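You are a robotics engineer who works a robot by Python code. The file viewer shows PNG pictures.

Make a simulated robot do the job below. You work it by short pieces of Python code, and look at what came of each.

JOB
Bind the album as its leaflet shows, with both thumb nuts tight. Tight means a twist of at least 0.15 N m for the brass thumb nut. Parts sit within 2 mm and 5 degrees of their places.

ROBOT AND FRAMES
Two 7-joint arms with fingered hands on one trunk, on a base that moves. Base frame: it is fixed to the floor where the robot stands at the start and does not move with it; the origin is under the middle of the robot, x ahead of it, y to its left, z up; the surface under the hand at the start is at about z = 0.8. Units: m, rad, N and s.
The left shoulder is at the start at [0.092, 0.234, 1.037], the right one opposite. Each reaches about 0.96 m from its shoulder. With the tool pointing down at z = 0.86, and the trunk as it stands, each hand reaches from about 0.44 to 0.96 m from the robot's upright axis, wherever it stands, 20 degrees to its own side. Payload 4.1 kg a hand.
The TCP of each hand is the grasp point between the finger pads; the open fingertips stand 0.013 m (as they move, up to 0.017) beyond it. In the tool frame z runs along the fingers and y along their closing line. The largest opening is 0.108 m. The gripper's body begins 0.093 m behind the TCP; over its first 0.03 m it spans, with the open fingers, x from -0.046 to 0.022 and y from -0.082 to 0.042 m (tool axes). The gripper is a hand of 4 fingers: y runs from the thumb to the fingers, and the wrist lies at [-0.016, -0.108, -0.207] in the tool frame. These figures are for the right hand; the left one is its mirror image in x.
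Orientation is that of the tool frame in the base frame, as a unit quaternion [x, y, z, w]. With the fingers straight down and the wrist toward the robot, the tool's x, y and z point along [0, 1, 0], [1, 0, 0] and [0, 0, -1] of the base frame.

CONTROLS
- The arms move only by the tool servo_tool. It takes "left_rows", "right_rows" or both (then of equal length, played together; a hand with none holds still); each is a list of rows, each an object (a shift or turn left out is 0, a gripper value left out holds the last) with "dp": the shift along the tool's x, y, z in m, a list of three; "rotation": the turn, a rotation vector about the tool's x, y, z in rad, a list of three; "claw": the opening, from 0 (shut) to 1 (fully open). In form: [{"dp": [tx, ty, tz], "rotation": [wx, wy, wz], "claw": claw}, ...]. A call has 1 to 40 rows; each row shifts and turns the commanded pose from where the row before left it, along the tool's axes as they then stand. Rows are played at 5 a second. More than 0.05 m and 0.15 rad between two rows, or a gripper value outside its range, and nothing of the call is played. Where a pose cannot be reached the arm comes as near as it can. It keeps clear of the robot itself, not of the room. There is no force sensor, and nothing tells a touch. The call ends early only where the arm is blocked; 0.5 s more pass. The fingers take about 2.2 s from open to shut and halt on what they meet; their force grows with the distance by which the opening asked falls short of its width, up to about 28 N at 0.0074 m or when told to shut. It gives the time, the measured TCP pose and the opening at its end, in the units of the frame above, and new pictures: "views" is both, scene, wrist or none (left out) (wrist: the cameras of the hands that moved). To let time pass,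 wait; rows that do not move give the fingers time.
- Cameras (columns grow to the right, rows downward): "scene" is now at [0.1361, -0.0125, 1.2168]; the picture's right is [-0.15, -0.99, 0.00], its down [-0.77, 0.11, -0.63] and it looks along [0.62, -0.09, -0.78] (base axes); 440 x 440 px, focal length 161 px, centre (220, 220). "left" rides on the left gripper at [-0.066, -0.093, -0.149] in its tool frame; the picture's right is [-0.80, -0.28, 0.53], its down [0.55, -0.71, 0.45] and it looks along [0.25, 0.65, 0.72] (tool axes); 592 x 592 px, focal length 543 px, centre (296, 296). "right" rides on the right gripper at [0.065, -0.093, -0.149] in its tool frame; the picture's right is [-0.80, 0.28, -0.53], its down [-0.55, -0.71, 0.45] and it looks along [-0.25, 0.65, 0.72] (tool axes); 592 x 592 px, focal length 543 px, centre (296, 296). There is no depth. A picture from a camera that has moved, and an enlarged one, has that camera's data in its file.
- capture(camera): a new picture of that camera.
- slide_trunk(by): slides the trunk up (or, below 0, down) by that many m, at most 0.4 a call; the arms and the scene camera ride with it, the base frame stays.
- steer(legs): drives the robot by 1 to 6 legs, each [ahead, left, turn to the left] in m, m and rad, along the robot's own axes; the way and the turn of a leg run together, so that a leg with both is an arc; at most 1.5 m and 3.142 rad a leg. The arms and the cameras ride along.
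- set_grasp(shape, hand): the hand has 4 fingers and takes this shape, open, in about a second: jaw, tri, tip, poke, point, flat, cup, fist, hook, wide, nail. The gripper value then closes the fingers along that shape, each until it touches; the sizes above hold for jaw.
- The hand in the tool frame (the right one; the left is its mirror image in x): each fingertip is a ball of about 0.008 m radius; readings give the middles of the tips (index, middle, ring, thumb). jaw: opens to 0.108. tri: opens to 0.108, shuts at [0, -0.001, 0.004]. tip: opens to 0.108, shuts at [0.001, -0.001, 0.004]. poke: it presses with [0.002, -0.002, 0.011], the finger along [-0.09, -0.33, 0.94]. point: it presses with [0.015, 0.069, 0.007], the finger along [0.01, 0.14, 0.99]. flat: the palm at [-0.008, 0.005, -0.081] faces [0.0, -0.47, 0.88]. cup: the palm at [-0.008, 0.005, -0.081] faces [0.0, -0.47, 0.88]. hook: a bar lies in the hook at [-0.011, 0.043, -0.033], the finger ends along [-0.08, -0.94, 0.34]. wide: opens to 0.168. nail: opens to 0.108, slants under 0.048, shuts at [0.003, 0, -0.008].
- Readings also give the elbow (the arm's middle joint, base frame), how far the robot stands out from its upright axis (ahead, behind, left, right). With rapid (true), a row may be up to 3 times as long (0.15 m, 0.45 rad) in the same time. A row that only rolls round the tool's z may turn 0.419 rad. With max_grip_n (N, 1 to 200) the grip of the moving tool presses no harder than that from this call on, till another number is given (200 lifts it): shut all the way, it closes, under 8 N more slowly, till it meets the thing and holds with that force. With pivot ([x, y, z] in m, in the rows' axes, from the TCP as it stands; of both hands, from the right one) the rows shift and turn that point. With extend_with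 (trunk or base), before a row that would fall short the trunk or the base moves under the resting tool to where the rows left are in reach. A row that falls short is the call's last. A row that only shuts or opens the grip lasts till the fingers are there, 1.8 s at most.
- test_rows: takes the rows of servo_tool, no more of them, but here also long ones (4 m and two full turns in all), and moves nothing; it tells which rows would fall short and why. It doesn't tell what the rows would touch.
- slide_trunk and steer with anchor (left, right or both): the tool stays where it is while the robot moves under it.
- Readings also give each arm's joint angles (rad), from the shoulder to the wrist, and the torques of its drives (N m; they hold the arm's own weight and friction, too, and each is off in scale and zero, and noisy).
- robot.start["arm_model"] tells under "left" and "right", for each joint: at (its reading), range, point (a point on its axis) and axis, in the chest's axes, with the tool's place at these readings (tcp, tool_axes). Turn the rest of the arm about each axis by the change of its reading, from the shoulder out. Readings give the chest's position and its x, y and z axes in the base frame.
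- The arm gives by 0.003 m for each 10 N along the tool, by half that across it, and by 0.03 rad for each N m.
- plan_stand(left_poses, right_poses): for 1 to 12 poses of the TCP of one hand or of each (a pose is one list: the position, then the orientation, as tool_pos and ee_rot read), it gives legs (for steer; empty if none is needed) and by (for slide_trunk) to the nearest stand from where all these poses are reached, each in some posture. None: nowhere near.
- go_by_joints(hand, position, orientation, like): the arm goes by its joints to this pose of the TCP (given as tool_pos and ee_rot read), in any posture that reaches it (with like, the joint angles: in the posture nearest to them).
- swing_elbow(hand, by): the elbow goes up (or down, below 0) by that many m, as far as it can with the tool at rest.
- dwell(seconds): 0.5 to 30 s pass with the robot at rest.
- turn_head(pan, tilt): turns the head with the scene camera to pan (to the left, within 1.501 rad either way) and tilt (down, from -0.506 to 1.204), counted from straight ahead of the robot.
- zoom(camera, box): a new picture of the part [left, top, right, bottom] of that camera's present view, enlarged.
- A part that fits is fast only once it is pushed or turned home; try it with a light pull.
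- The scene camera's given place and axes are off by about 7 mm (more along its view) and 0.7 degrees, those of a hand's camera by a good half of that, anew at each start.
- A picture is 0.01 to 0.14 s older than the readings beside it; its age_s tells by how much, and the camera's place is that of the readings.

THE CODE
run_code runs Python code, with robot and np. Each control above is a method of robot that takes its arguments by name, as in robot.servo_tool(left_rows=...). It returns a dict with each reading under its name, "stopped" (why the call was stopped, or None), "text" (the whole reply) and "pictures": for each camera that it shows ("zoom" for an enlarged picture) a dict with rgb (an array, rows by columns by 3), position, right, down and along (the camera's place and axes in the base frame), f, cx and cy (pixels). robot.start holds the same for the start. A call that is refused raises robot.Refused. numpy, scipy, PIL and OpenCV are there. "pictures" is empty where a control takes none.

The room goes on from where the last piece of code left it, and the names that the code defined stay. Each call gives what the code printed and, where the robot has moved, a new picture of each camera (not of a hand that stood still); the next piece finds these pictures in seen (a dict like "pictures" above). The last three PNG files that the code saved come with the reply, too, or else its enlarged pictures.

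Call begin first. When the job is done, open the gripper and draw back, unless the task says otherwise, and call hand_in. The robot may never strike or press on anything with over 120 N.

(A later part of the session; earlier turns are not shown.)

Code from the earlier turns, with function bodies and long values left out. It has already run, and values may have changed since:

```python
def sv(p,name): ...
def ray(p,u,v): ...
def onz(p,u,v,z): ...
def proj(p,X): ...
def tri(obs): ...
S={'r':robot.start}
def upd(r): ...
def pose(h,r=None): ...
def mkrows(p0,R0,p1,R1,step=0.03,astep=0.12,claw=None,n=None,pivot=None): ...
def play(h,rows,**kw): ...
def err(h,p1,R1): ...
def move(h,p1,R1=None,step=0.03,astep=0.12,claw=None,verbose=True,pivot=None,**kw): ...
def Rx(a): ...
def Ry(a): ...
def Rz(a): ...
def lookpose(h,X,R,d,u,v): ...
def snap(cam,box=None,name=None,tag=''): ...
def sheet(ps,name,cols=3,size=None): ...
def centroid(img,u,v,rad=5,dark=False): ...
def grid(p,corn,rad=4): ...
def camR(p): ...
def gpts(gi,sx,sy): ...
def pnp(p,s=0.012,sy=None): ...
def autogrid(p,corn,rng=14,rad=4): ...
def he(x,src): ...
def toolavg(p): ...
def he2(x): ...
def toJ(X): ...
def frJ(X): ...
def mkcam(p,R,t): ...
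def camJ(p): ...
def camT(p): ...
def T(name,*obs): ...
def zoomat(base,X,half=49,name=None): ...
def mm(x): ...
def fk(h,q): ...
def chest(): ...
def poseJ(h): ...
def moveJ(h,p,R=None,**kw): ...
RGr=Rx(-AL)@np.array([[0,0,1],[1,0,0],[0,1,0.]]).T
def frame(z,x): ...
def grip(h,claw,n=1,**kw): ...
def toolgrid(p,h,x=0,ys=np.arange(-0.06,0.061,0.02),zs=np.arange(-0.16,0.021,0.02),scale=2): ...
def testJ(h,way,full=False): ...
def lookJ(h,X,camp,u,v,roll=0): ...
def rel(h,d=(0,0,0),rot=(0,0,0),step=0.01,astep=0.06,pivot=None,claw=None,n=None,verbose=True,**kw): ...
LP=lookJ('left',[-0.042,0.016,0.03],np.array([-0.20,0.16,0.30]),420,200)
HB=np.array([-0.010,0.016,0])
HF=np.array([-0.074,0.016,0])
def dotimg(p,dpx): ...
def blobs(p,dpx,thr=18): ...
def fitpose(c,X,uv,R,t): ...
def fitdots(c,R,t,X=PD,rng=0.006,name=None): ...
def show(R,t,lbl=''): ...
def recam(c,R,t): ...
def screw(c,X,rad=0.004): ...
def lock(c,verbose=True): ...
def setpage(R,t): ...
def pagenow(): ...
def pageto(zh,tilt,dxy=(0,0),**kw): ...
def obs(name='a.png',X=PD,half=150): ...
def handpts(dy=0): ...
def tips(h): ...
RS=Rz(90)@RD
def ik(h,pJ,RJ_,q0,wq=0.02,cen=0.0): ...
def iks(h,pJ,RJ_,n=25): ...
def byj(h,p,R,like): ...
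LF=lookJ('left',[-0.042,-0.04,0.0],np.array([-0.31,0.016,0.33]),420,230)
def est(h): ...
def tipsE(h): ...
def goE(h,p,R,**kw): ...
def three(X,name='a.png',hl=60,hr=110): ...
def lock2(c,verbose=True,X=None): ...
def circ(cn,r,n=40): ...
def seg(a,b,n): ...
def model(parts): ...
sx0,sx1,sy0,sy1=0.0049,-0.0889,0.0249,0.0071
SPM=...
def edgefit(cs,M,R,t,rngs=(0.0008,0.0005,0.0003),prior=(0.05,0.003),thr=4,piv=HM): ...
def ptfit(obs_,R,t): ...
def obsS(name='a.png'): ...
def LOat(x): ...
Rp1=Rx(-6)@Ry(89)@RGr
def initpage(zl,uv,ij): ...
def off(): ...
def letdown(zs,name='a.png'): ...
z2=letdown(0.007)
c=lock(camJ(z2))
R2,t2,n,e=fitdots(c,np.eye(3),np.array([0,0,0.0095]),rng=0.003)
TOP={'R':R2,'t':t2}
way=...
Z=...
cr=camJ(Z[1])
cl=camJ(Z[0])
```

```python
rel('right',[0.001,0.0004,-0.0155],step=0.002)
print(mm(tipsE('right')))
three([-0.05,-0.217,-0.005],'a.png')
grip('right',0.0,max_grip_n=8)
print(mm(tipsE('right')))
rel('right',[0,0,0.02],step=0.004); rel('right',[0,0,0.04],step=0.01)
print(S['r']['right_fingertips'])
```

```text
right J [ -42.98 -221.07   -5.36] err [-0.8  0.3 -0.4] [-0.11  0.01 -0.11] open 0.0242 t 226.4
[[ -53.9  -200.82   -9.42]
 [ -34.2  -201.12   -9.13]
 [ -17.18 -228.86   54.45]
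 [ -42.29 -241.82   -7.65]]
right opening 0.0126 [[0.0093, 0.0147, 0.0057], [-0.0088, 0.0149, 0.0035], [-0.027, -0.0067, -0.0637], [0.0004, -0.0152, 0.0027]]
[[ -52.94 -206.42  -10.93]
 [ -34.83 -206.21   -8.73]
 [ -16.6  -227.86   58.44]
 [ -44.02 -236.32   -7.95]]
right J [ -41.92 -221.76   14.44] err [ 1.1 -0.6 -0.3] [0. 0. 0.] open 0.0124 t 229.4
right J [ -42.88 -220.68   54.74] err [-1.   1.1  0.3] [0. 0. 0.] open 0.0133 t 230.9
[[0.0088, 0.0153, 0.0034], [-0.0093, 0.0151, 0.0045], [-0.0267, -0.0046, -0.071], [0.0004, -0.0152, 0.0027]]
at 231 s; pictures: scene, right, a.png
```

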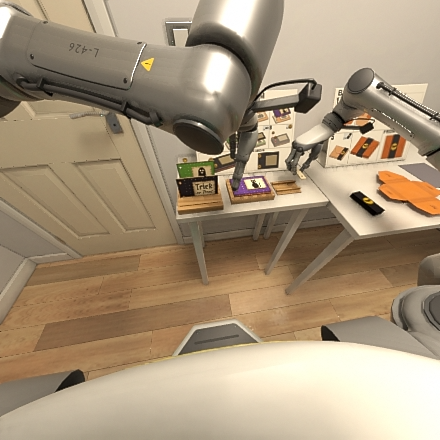

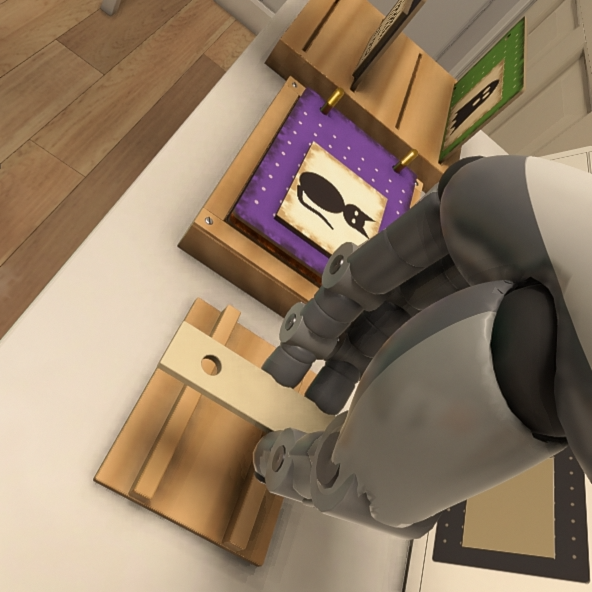

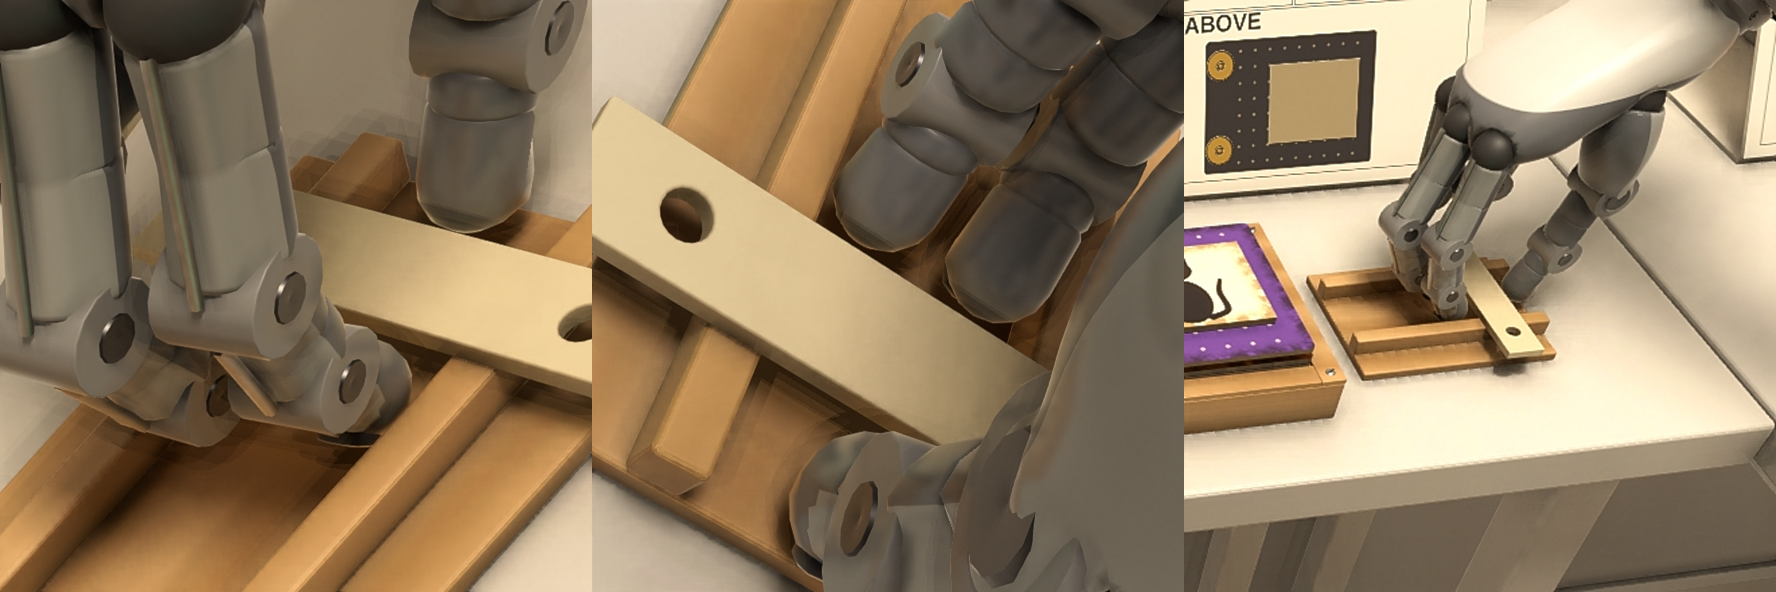

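```python
moveJ('left',*LF)
goE('right',[-0.040,0.016,0.050],RS,step=0.015)
print(S['r']['right_fingertips'])
Z=three([-0.05,0.016,0.04],'a.png',hl=80,hr=130)
```

```text
left at [ 0.3415 -0.1148  1.0027] err mm [-0.5  0.2 -0.8] deg [-0.06 -0.17 -0.16] open 0.1079 t 231.8
right J [-41.17  16.18  51.14] err [-1.7  0.5  0.3] [-0.11 -0.19  0.3 ] open 0.013 t 235.5
[[0.0103, 0.0138, 0.0043], [-0.0093, 0.0151, 0.0045], [-0.0267, -0.0046, -0.071], [0.0004, -0.0152, 0.0027]]
at 236 s; pictures: scene, right, left, a.png
```

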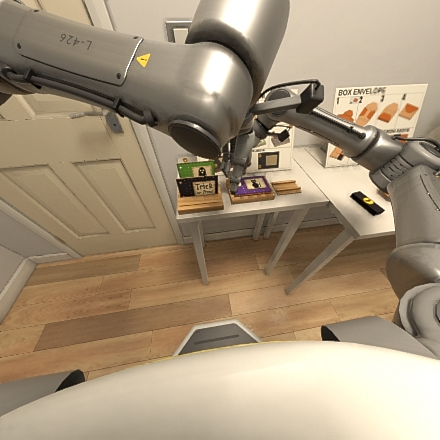

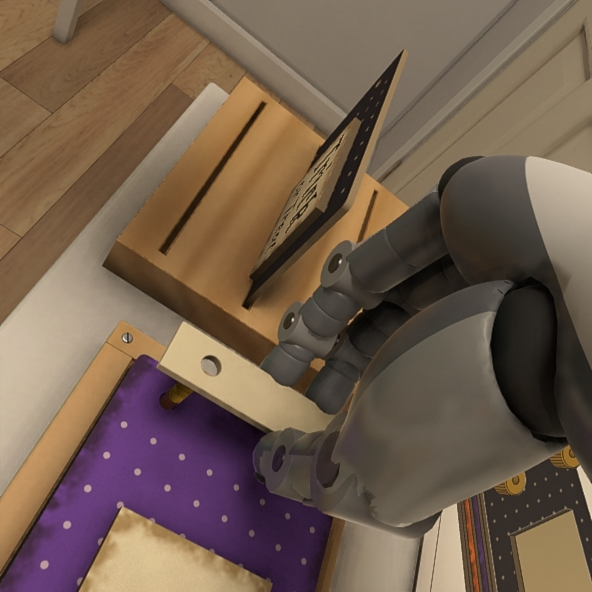

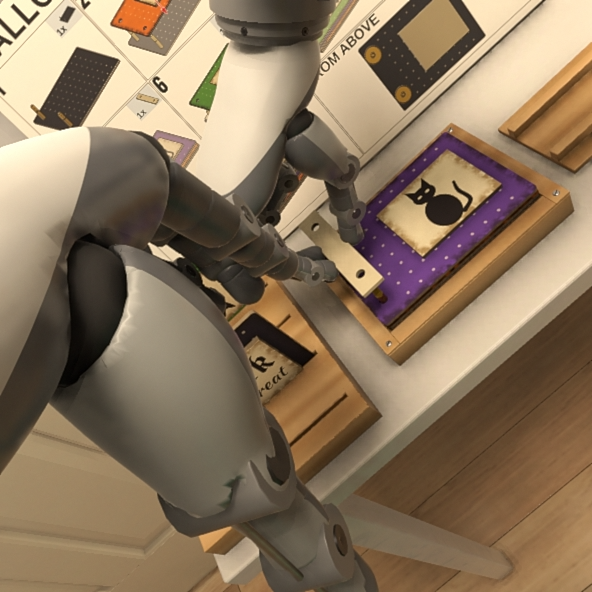

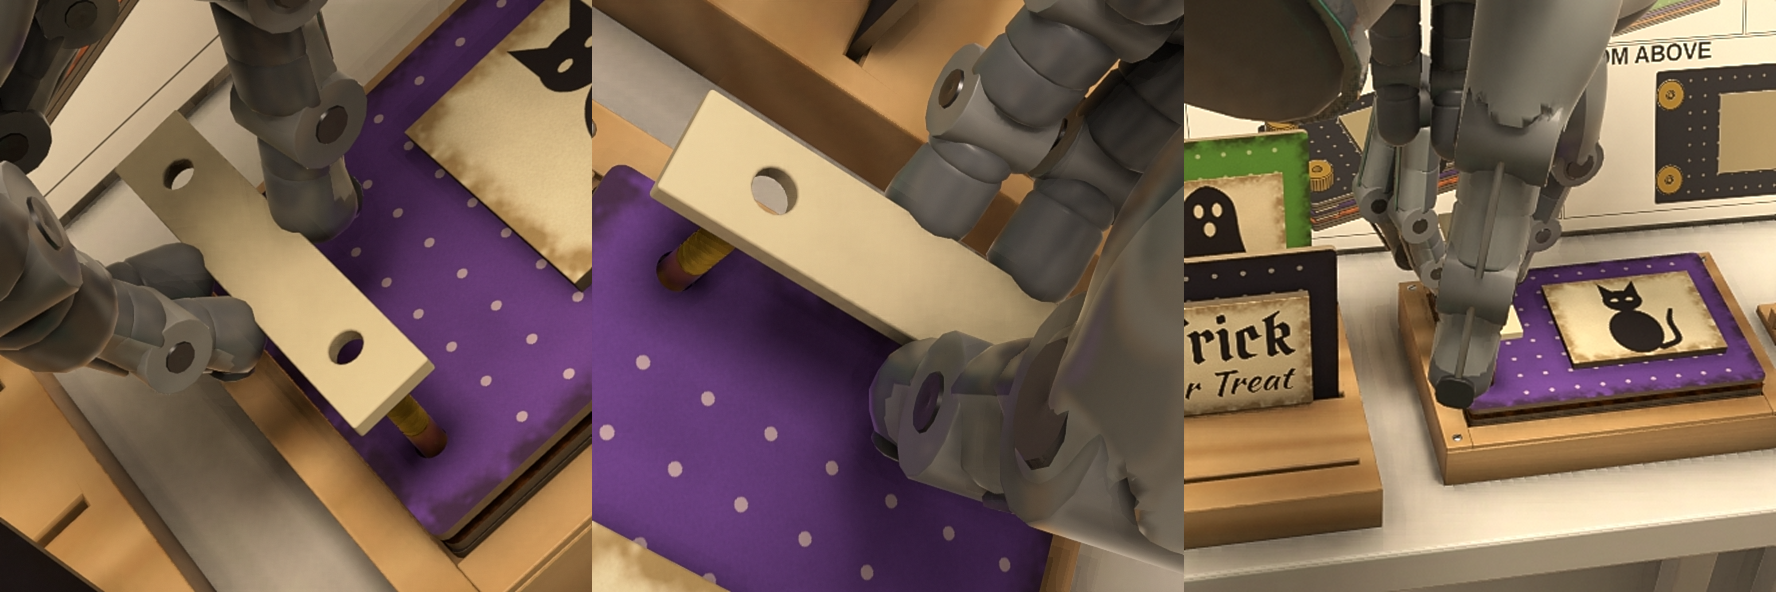

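```python
cl=lock2(camJ(Z[0]));cr=lock2(camJ(Z[1]))
R,t,e=ptfit([(cl,HB,(178.5,174)),(cl,HF,(346,347)),(cl,[sx0,sy0,0],(117,168)),(cl,[sx0,sy1,0],(177,110)),(cl,[sx1,sy0,0],(354,425)),(cl,[sx1,sy1,0],(430,362)),(cr,HF,(774-592,191)),(cr,[sx1,sy0,0],(711-592,90)),(cr,[sx1,sy1,0],(654-592,184))],np.eye(3),np.array([0,0,0.05]))
show(R,t,'points');print(e)
R,t,n,e=edgefit([cl,cr],SPM,R,t); show(R,t,'edges'); print(n,e); setpage(R,t)
pageto(0.037,0,step=0.003); obsS(); print(off())
pageto(0.0345,0,step=0.001); obsS('b.png'); print(off())
```

```text
left lock pts 17 corr [ 0.09 -0.01  0.38] rms 0.02
right lock pts 12 corr [ 1.03 -0.48 -0.43] rms 0.03
points HB [-10.09  15.69  47.74] HF [-74.09  15.18  48.02] rpy [1.36 0.25 0.46]
[ 1.8 -0.   1.1  0.4 -1.9  0.1  0.9 -0.6  0.3  2.8 -0.6 -2.2 -0.3 -0.4  0.2 -2.5  1.2  2.5  0.1  0.   0. ]
edges HB [-9.93 16.01 47.86] HF [-73.93  15.31  47.91] rpy [0.16 0.04 0.63]
[151, 84] 0.04312468949806092
right J [-39.49  16.66  38.84] err [ 1.7  0.1 -1.4] [-0.3   0.1   0.04] open 0.012 t 236.8
left lock pts 13 corr [ 0.08 -0.02  0.4 ] rms 0.02
right lock pts 12 corr [ 0.47 -0.15  0.42] rms 0.02
spacer HB [-9.54 16.55 37.07] HF [-73.54  16.11  37.39] rpy [0.32 0.29 0.39]
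[152, 82] 0.046
0.0007143378483891369
right J [-40.16  17.26  35.84] err [-0.2  0.9 -0.3] [ 0.39 -0.07 -0.07] open 0.0131 t 237.9
left lock pts 15 corr [ 0.12 -0.1   0.31] rms 0.02
right lock pts 11 corr [ 0.44 -0.24  0.42] rms 0.02
spacer HB [-9.6  16.57 34.62] HF [-73.6   16.75  34.47] rpy [-0.49 -0.14 -0.16]
[152, 82] 0.051
0.0008410743011124921
at 238 s; pictures: scene, right, a.png, b.png
```

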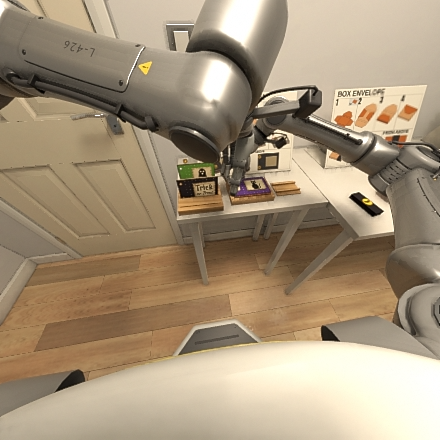

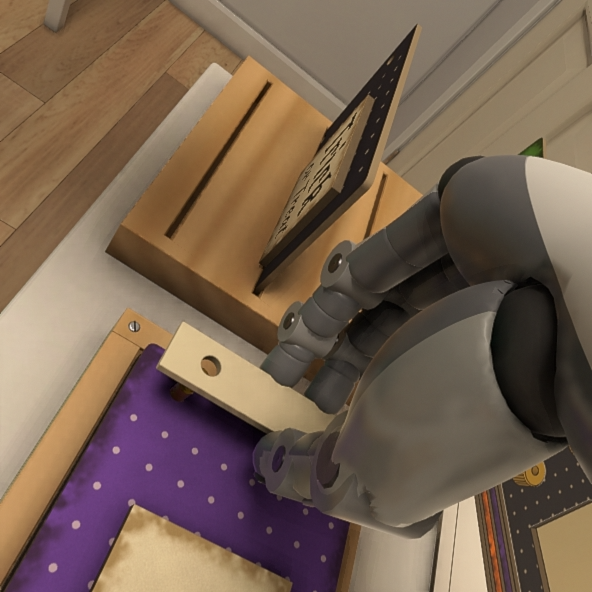

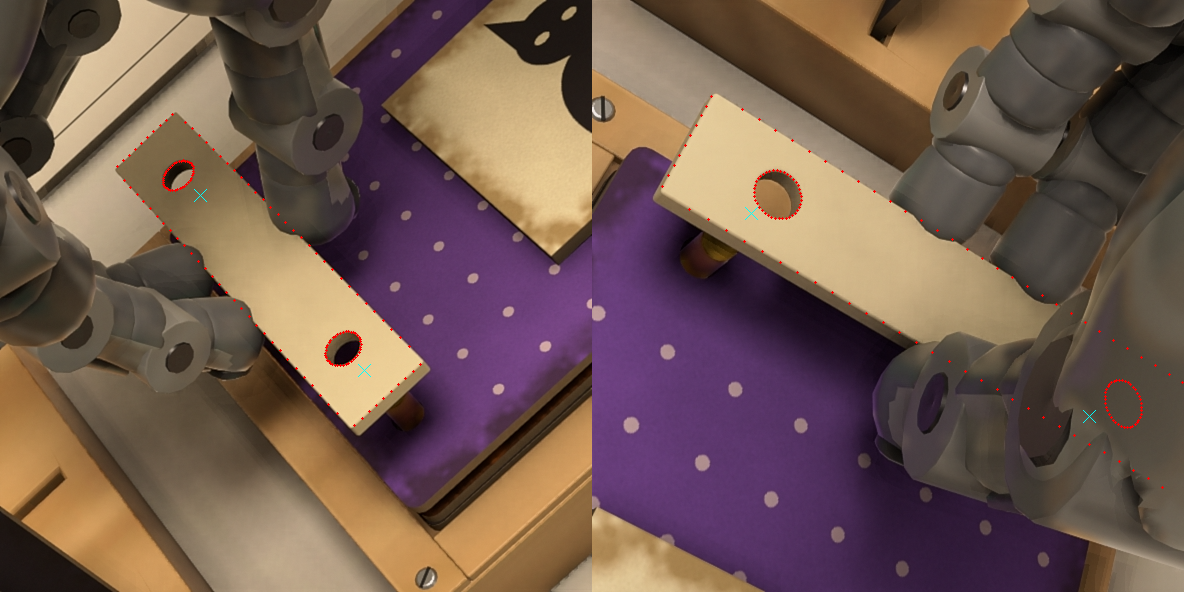

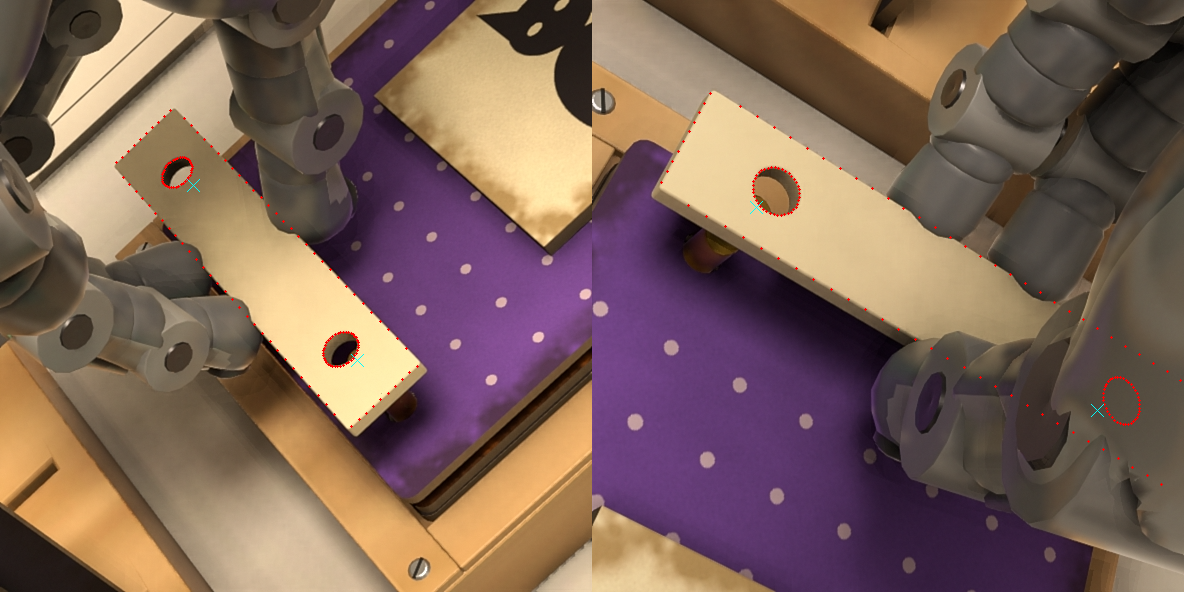

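```python
pageto(0.026,0,step=0.001); obsS(); print(mm(tipsE('right')))
```

```text
right J [-40.19  15.19  28.24] err [ 0.4 -1.4  0.9] [-0.49 -0.14 -0.16] open 0.0139 t 240.2
left lock pts 14 corr [ 0.05 -0.17  0.48] rms 0.05
right lock pts 11 corr [ 0.49 -0.34  0.59] rms 0.07
spacer HB [-10.06  14.87  26.  ] HF [-74.06  15.02  26.08] rpy [-1.09  0.07 -0.14]
[126, 74] 0.053
[[-50.96  28.96  22.88]
 [-31.34  29.98  22.84]
 [-14.87  10.73  98.66]
 [-40.59  -0.28  24.64]]
at 240 s; pictures: scene, right, a.png
```

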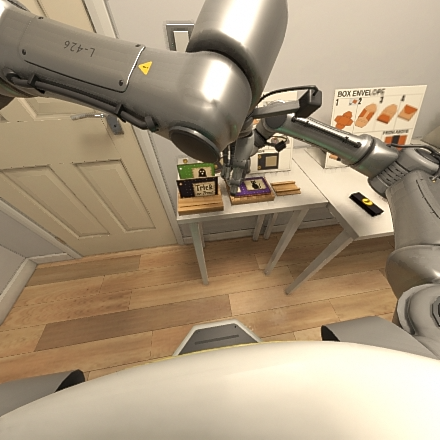

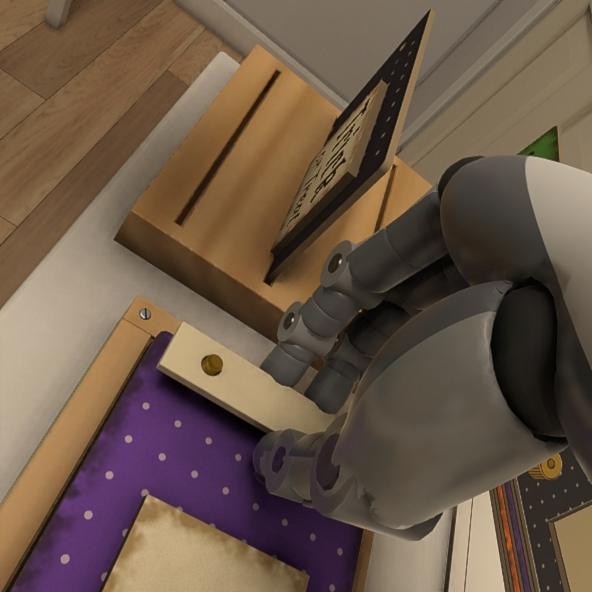

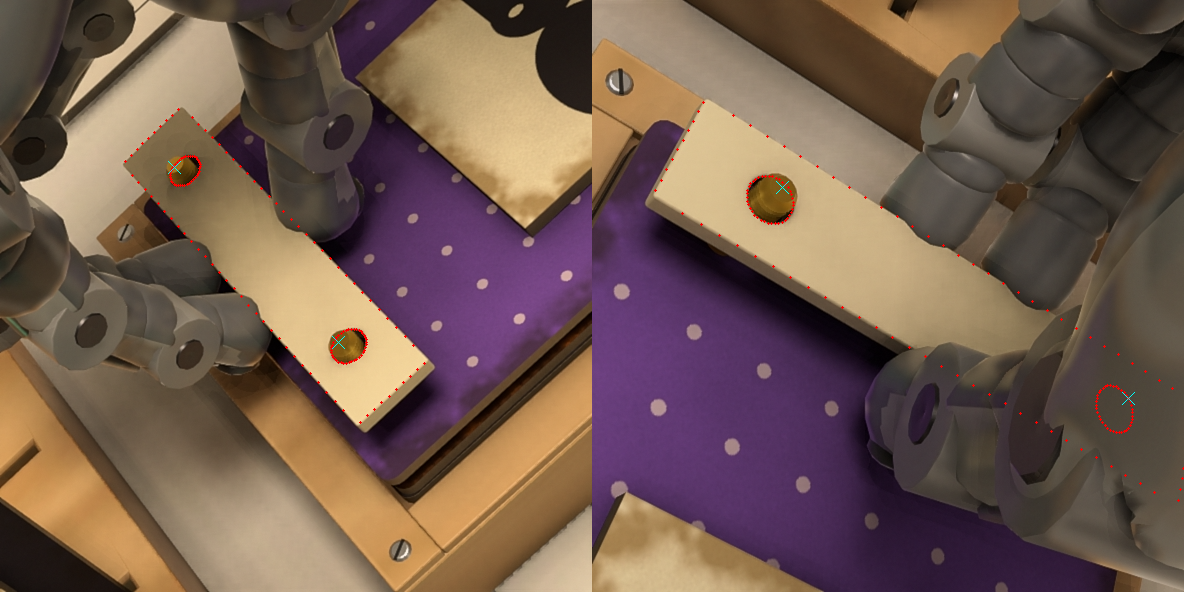

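```python
pageto(0.0208,0,step=0.0015)
print(mm(tipsE('right')))
grip('right',0.23)
rel('right',[0,-0.002,0.04],step=0.008)
rel('right',[0,-0.08,0.07],step=0.02)
Z=three([-0.042,0.0,0.01],'b.png',hl=100,hr=130)
cl=lock(camJ(Z[0]));cr=lock(camJ(Z[1]))
print(edgefit([cl,cr],SPM,np.eye(3),np.array([0,0,0.013]),rngs=(0.001,0.0006,0.0003)))
R2,t2,n,e=fitdots(cl,TOP['R'],TOP['t'],rng=0.002); show(R2,t2,'purple')
```

```text
right J [-40.1   16.72  23.54] err [0.  0.5 0.5] [ 0.06  0.03 -0.13] open 0.0132 t 241.5
[[-51.09  30.66  19.83]
 [-31.48  31.66  19.82]
 [-15.06  10.91  95.26]
 [-40.75   1.38  21.02]]
right opening 0.0235 [[0.0101, 0.0199, 0.0045], [-0.0095, 0.02, 0.0043], [-0.0276, -0.0068, -0.063], [-0.0008, -0.021, 0.0032]]
right J [-39.63  12.98  65.44] err [ 0.3 -1.9  1.9] [-0.1   0.13  0.11] open 0.0233 t 244.7
right J [-39.95 -68.42 132.14] err [-0.3 -1.4 -3.3] [0.48 0.17 0.  ] open 0.0233 t 246.5
screws 2 corr [-0.14 -0.04  0.37] res [ 0.04  0.03 -0.05 -0.04]
screws 2 corr [0.26 0.15 0.45] res [ 0.   -0.03  0.01  0.03]
(array([[ 1.    , -0.0031, -0.0024],
       [ 0.0031,  1.    , -0.0033],
       [ 0.0024,  0.0033,  1.    ]]), array([-0.0002,  0.0001,  0.0131]), [142, 136], np.float64(0.0445696882277979))
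purple HB [-9.55 16.06  8.82] HF [-73.55  15.89   8.75] rpy [ 0.13 -0.06  0.15]
at 247 s; pictures: scene, right, b.png
```

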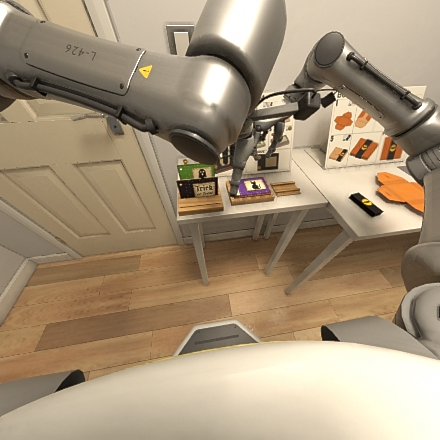

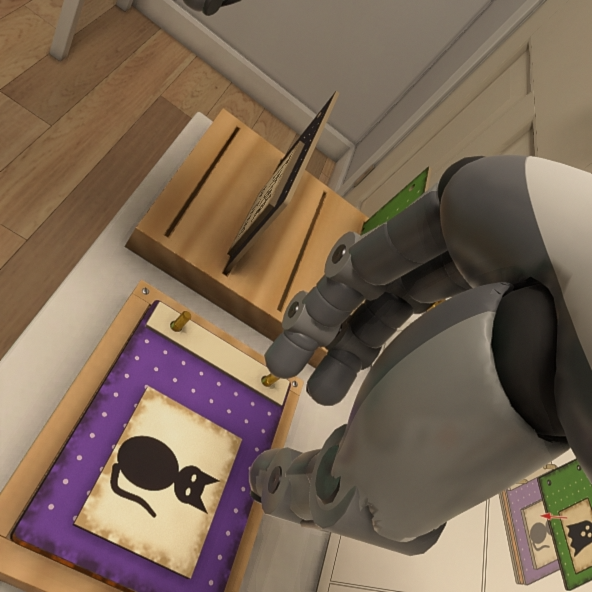

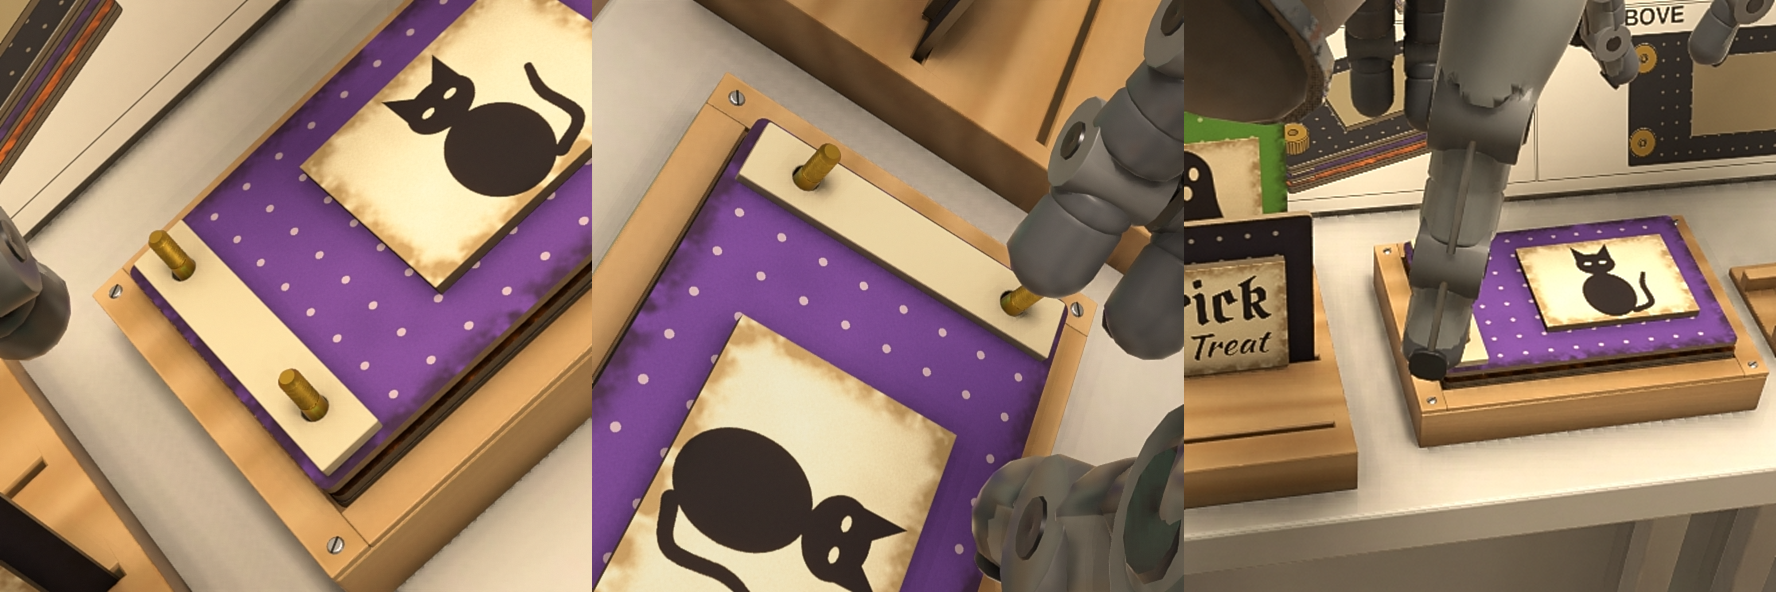

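```python
moveJ('left',[-0.2,0.25,0.22],LP[1])
G_gr=np.array([0.0325,0.102,0.052]); pre=G_gr-RGr[:,2]*0.05
way=[([0.0,-0.03,0.17],RGr),(pre+[0,0,0.04],RGr),(pre,RGr),(G_gr,RGr),(G_gr+[0,0,0.12],RGr),([-0.04,-0.09,0.18],RGr),([-0.03,-0.095,0.14],Rp1),([-0.02,-0.098,0.05],Rp1),([-0.02,-0.12,0.035],Rx(-36)@Rp1)]
ok=testJ('right',way)
if ok:
    upd(robot.set_grasp(shape='jaw',hand='right'))
    moveJ('right',*way[0],claw=0.12); print(S['r']['right_joint angles'],toJ(S['r']['right_elbow']))
    moveJ('right',*way[1]); print(S['r']['right_joint angles'],toJ(S['r']['right_elbow']))
    LOg=lookJ('left',[0.0325,0.09,0.06],np.array([0.02,0.31,0.35]),400,200); print(LOg)
    if testJ('left',[LOg]): moveJ('left',*LOg)
```

```text
left at [0.2986 0.0704 1.0463] err mm [ 1.2 -1.5  1.3] deg [-0.19 -0.35 -0.21] open 0.1079 t 248.5
[4, 5, 6, 7, 8, 10, 14, 15, 17] every row is in reach
right at [ 0.56   -0.147   0.9971] err mm [-2.1  1.   2.1] deg [ 0.01 -0.34  0.2 ] open 0.0126 t 253.1
[1.257, 1.471, -1.216, 2.079, 1.845, -0.157, 1.185] [-0.394  -0.4176  0.2737]
right at [ 0.575  -0.0573  0.9333] err mm [ 3.1  0.2 -0.8] deg [-0.2 -0.1  0.1] open 0.0126 t 254.3
[1.007, 1.152, -1.045, 1.988, 0.979, -0.262, 1.815] [-0.33   -0.3779  0.1583]
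(array([0.0869, 0.2357, 0.1893]), array([[ 0.9982,  0.0595, -0.0069],
       [ 0.0599, -0.9907,  0.1222],
       [ 0.0004, -0.1224, -0.9925]]))
[2] every row is in reach
left at [0.5756 0.1324 1.0134] err mm [-2.9  1.3 -0.9] deg [-0.11  0.27  0.05] open 0.1079 t 256.9
at 257 s; pictures: scene, right, left
```

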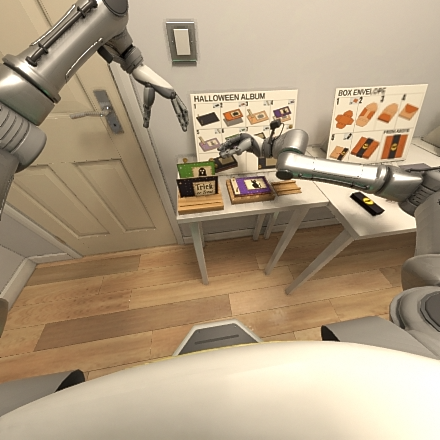

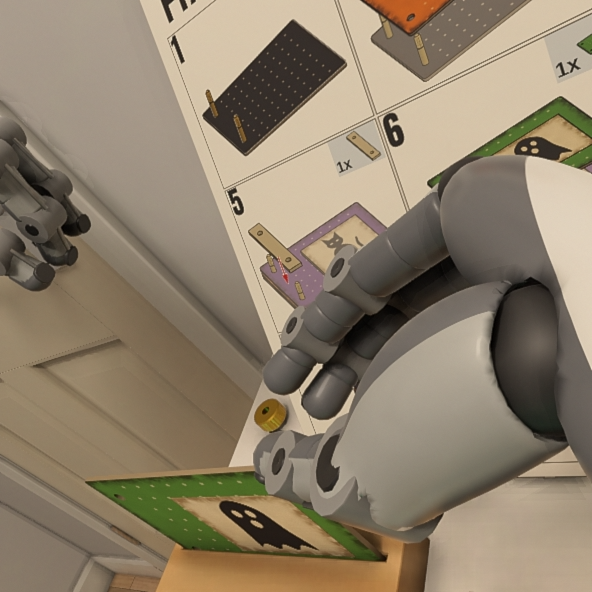

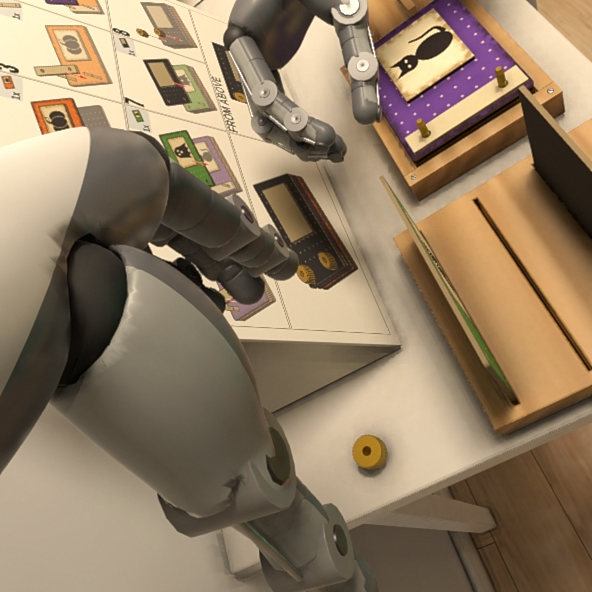

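```python
goE('right',pre,RGr,step=0.012); print(S['r']['right_joint angles'],toJ(S['r']['right_elbow']))
if toJ(S['r']['right_elbow'])[2]<0.13:
    upd(robot.swing_elbow(hand='right',by=0.05)); print(S['r']['right_joint angles'],toJ(S['r']['right_elbow']))
b=snap('left'); z1=zoomat(b,[0.0325,0.075,0.06],80); print(mm(tipsE('right')))
b=snap('right'); z2=zoomat(b,[0.0325,0.15,0.04],150)
Rg0=np.array([[0,0,1],[0,1,0],[-1,0,0.]]).T; Rg0=np.array([[0,0,-1],[0,1,0],[1,0,0.]])
R,t,n,e=fitdots(camJ(z2),Rg0,np.array([0.031,0.195,0.070]),name=True,rng=0.003); show(R,t,'green'); print(n,e,'face at grip',mm(R@[-0.018,-0.093,0]+t))
sheet([z1,camJ(z2)],'a.png')
```

```text
right J [31.4  55.82 68.04] err [-1.8  0.6 -0.9] [-0.12 -0.   -0.49] open 0.0126 t 258.1
[0.897, 1.094, -0.998, 1.972, 0.878, -0.267, 1.817] [-0.3365 -0.3723  0.1172]
[0.995, 1.141, -1.183, 1.932, 0.585, -0.138, 2.15] [-0.3289 -0.3777  0.1474]
[[46.27 63.76 74.05]
 [46.08 56.94 58.23]
 [46.45 45.58 43.42]
 [16.01 58.73 68.27]]
green HB [ 30.33 210.64  63.4 ] HF [ 30.3  210.75  -0.6 ] rpy [ 72.98 -89.9  -72.98]
19 0.10549835537214938 face at grip [ 30.33 101.66  55.21]
at 259 s; pictures: scene, right, a.png
```

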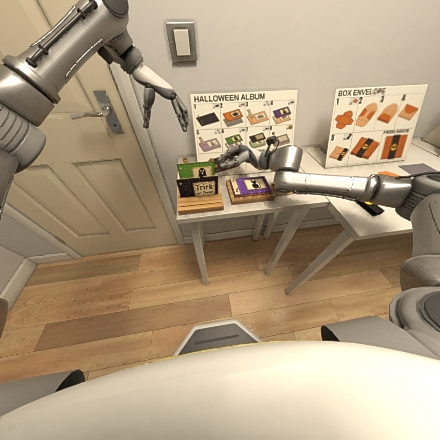

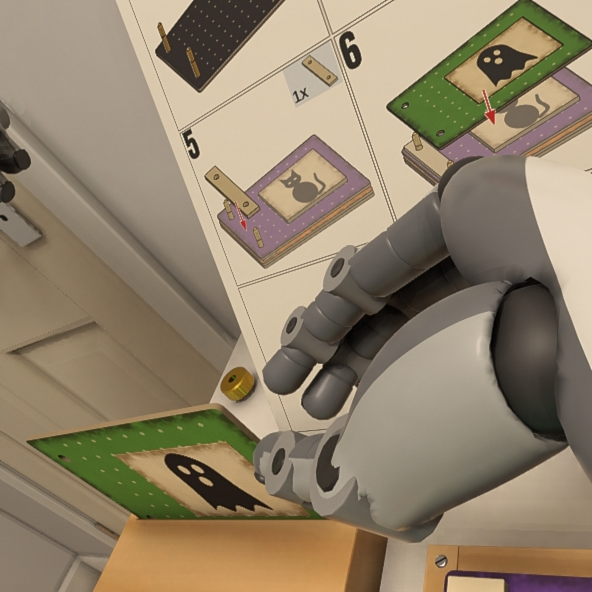

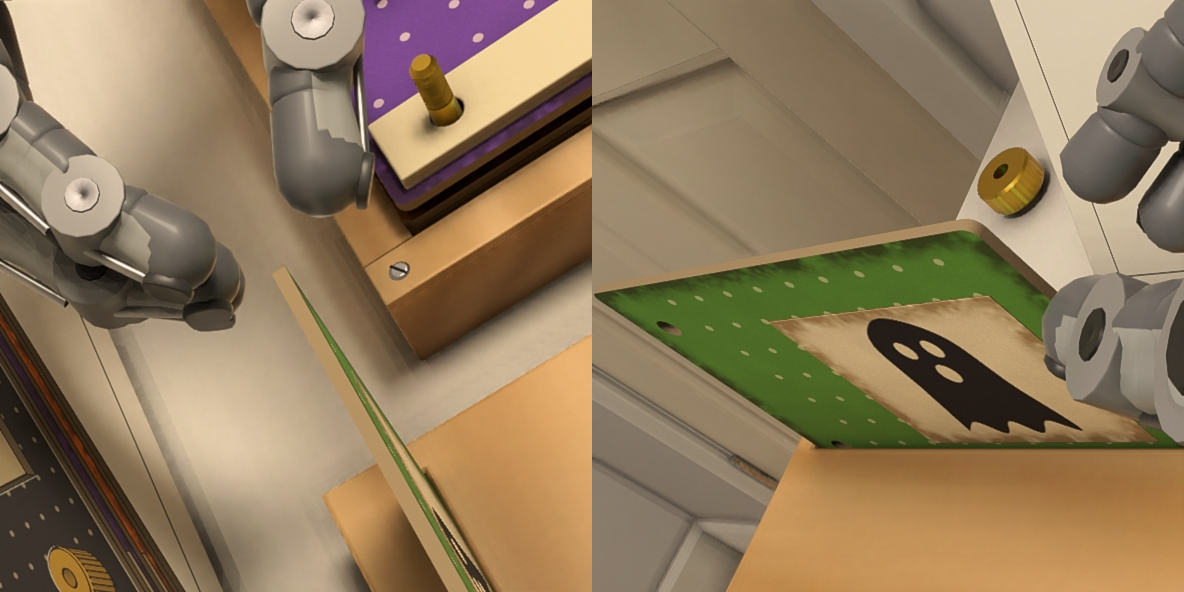

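```python
G_gr=np.array([0.0316,0.101,0.053])
goE('right',G_gr-RGr[:,2]*0.02,RGr,step=0.008); goE('right',G_gr,RGr,step=0.005)
print(mm(tipsE('right')),toJ(S['r']['right_elbow']))
b=snap('left'); z1=zoomat(b,[0.0325,0.09,0.06],80)
grip('right',0.0,max_grip_n=18)
b=snap('left'); z2=zoomat(b,[0.0325,0.09,0.06],80)
rel('right',[0,0,0.03],step=0.004); print(S['r']['right_fingertips'])
z3=snap('left')
sheet([z1,z2,z3],'a.png')
```

```text
right J [32.31 82.46 59.94] err [0.4 0.6 0.3] [-0.15  0.1   0.06] open 0.0126 t 260.2
right J [ 31.46 102.44  51.74] err [-0.4  1.6 -2. ] [-0.05 -0.23  0.1 ] open 0.0126 t 261.4
[[ 45.14 110.07  57.64]
 [ 45.13 103.24  41.83]
 [ 45.73  91.87  27.03]
 [ 14.98 104.72  51.65]] [-0.3115 -0.3521  0.1144]
right opening 0.0008 [[0.0078, 0.0052, 0.004], [-0.01, 0.0045, 0.004], [-0.0268, 0.0056, 0.0013], [0.0011, -0.0092, 0.0027]]
right J [ 31.81 101.    84.14] err [-0.1 -1.2  2.2] [0. 0. 0.] open 0.0 t 264.6
[[0.0099, 0.0046, 0.004], [-0.01, 0.0045, 0.004], [-0.0271, 0.0041, 0.0], [0.0011, -0.0092, 0.0027]]
at 265 s; pictures: scene, right, a.png
```

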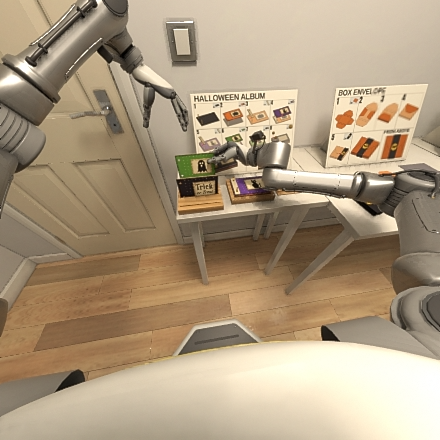

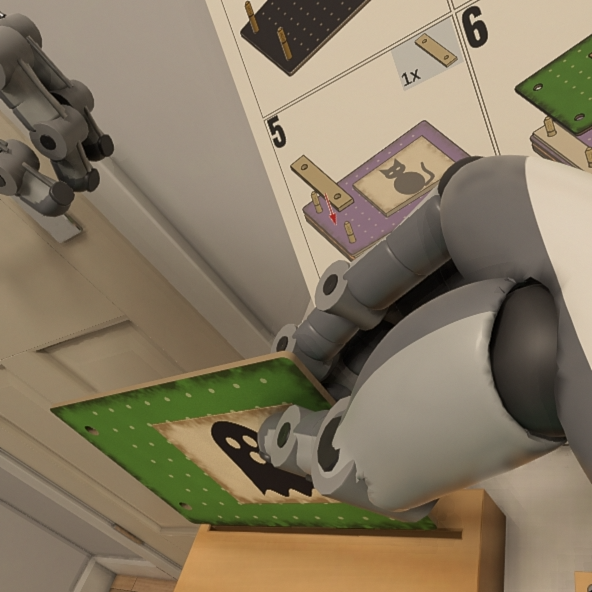

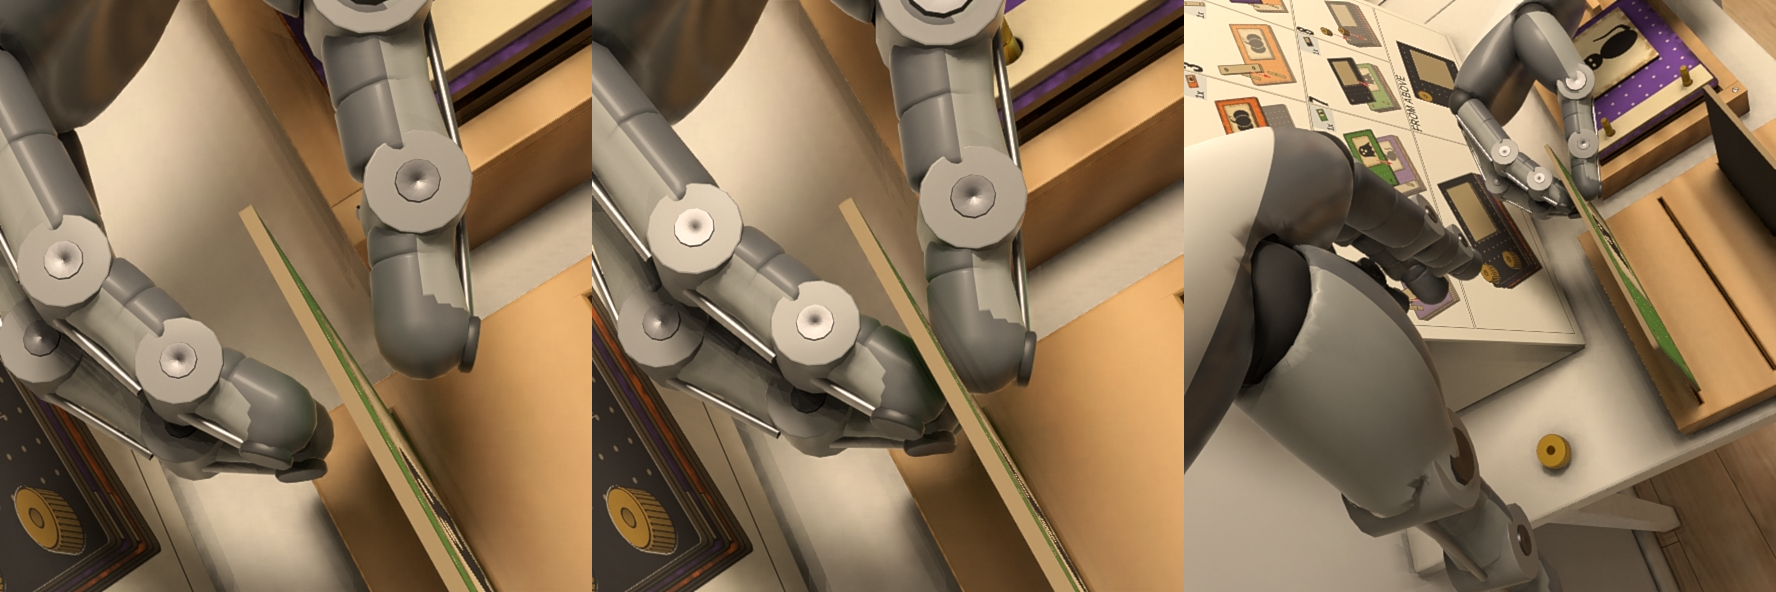

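```python
moveJ('left',[-0.10,0.38,0.26],LP[1])
rel('right',[0,0,0.09],step=0.01)
way=[([-0.03,-0.09,0.18],RGr),([-0.03,-0.095,0.14],Rp1),([-0.02,-0.096,0.09],Rp1)]
if testJ('right',way):
    moveJ('right',*way[0],step=0.015); moveJ('right',*way[1],astep=0.06); moveJ('right',*way[2],step=0.01)
    print(S['r']['right_fingertips'],S['r']['right_joint angles'],toJ(S['r']['right_elbow']))
    moveJ('left',[-0.10,0.26,0.22],LP[1]); moveJ('left',*LP)
    zr=snap('right',[40,300,332,592]); b=snap('left'); zl=zoomat(b,[-0.042,-0.025,0.06],150)
    sheet([zr,zl],'a.png')
```

```text
left at [0.3618 0.2229 1.0823] err mm [ 0.7 -0.2 -2.7] deg [-0.02 -0.39  0.19] open 0.1079 t 266.9
right J [ 30.54 100.1  173.74] err [-3.  -1.6  0.5] [-0.09  0.01 -0.02] open 0.0003 t 269.2
[1, 5, 6] every row is in reach
right at [ 0.5513 -0.2146  1.0031] err mm [ 3.  -1.  -1.9] deg [0.34 0.24 0.28] open 0.0002 t 272.5
right at [ 0.551  -0.2131  0.9887] err mm [ 1.4  5.4 23.7] deg [ 19.85 -59.55   2.94] open 0.0002 t 274.8
right at [ 0.5508 -0.2131  0.9883] err mm [-8.7  3.8 73.3] deg [ 19.84 -58.87   2.89] open 0.0002 t 275.5
[[0.0068, 0.0048, 0.0043], [-0.0107, 0.0035, 0.004], [-0.0265, 0.0032, -0.0001], [0.0011, -0.0089, 0.0016]] [2.131, 1.445, -2.539, 1.831, 0.354, 0.562, 3.032] [-0.4067 -0.377   0.3946]
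left at [0.3931 0.1057 1.0467] err mm [ 1.5 -1.3  1.7] deg [ 0.15 -0.01  0.1 ] open 0.1079 t 277.0
left at [0.421  0.0037 0.9692] err mm [-2.5 -2.4  1.5] deg [ 0.15 -0.01  0.1 ] open 0.1079 t 278.5
at 279 s; pictures: scene, right, left, a.png
```

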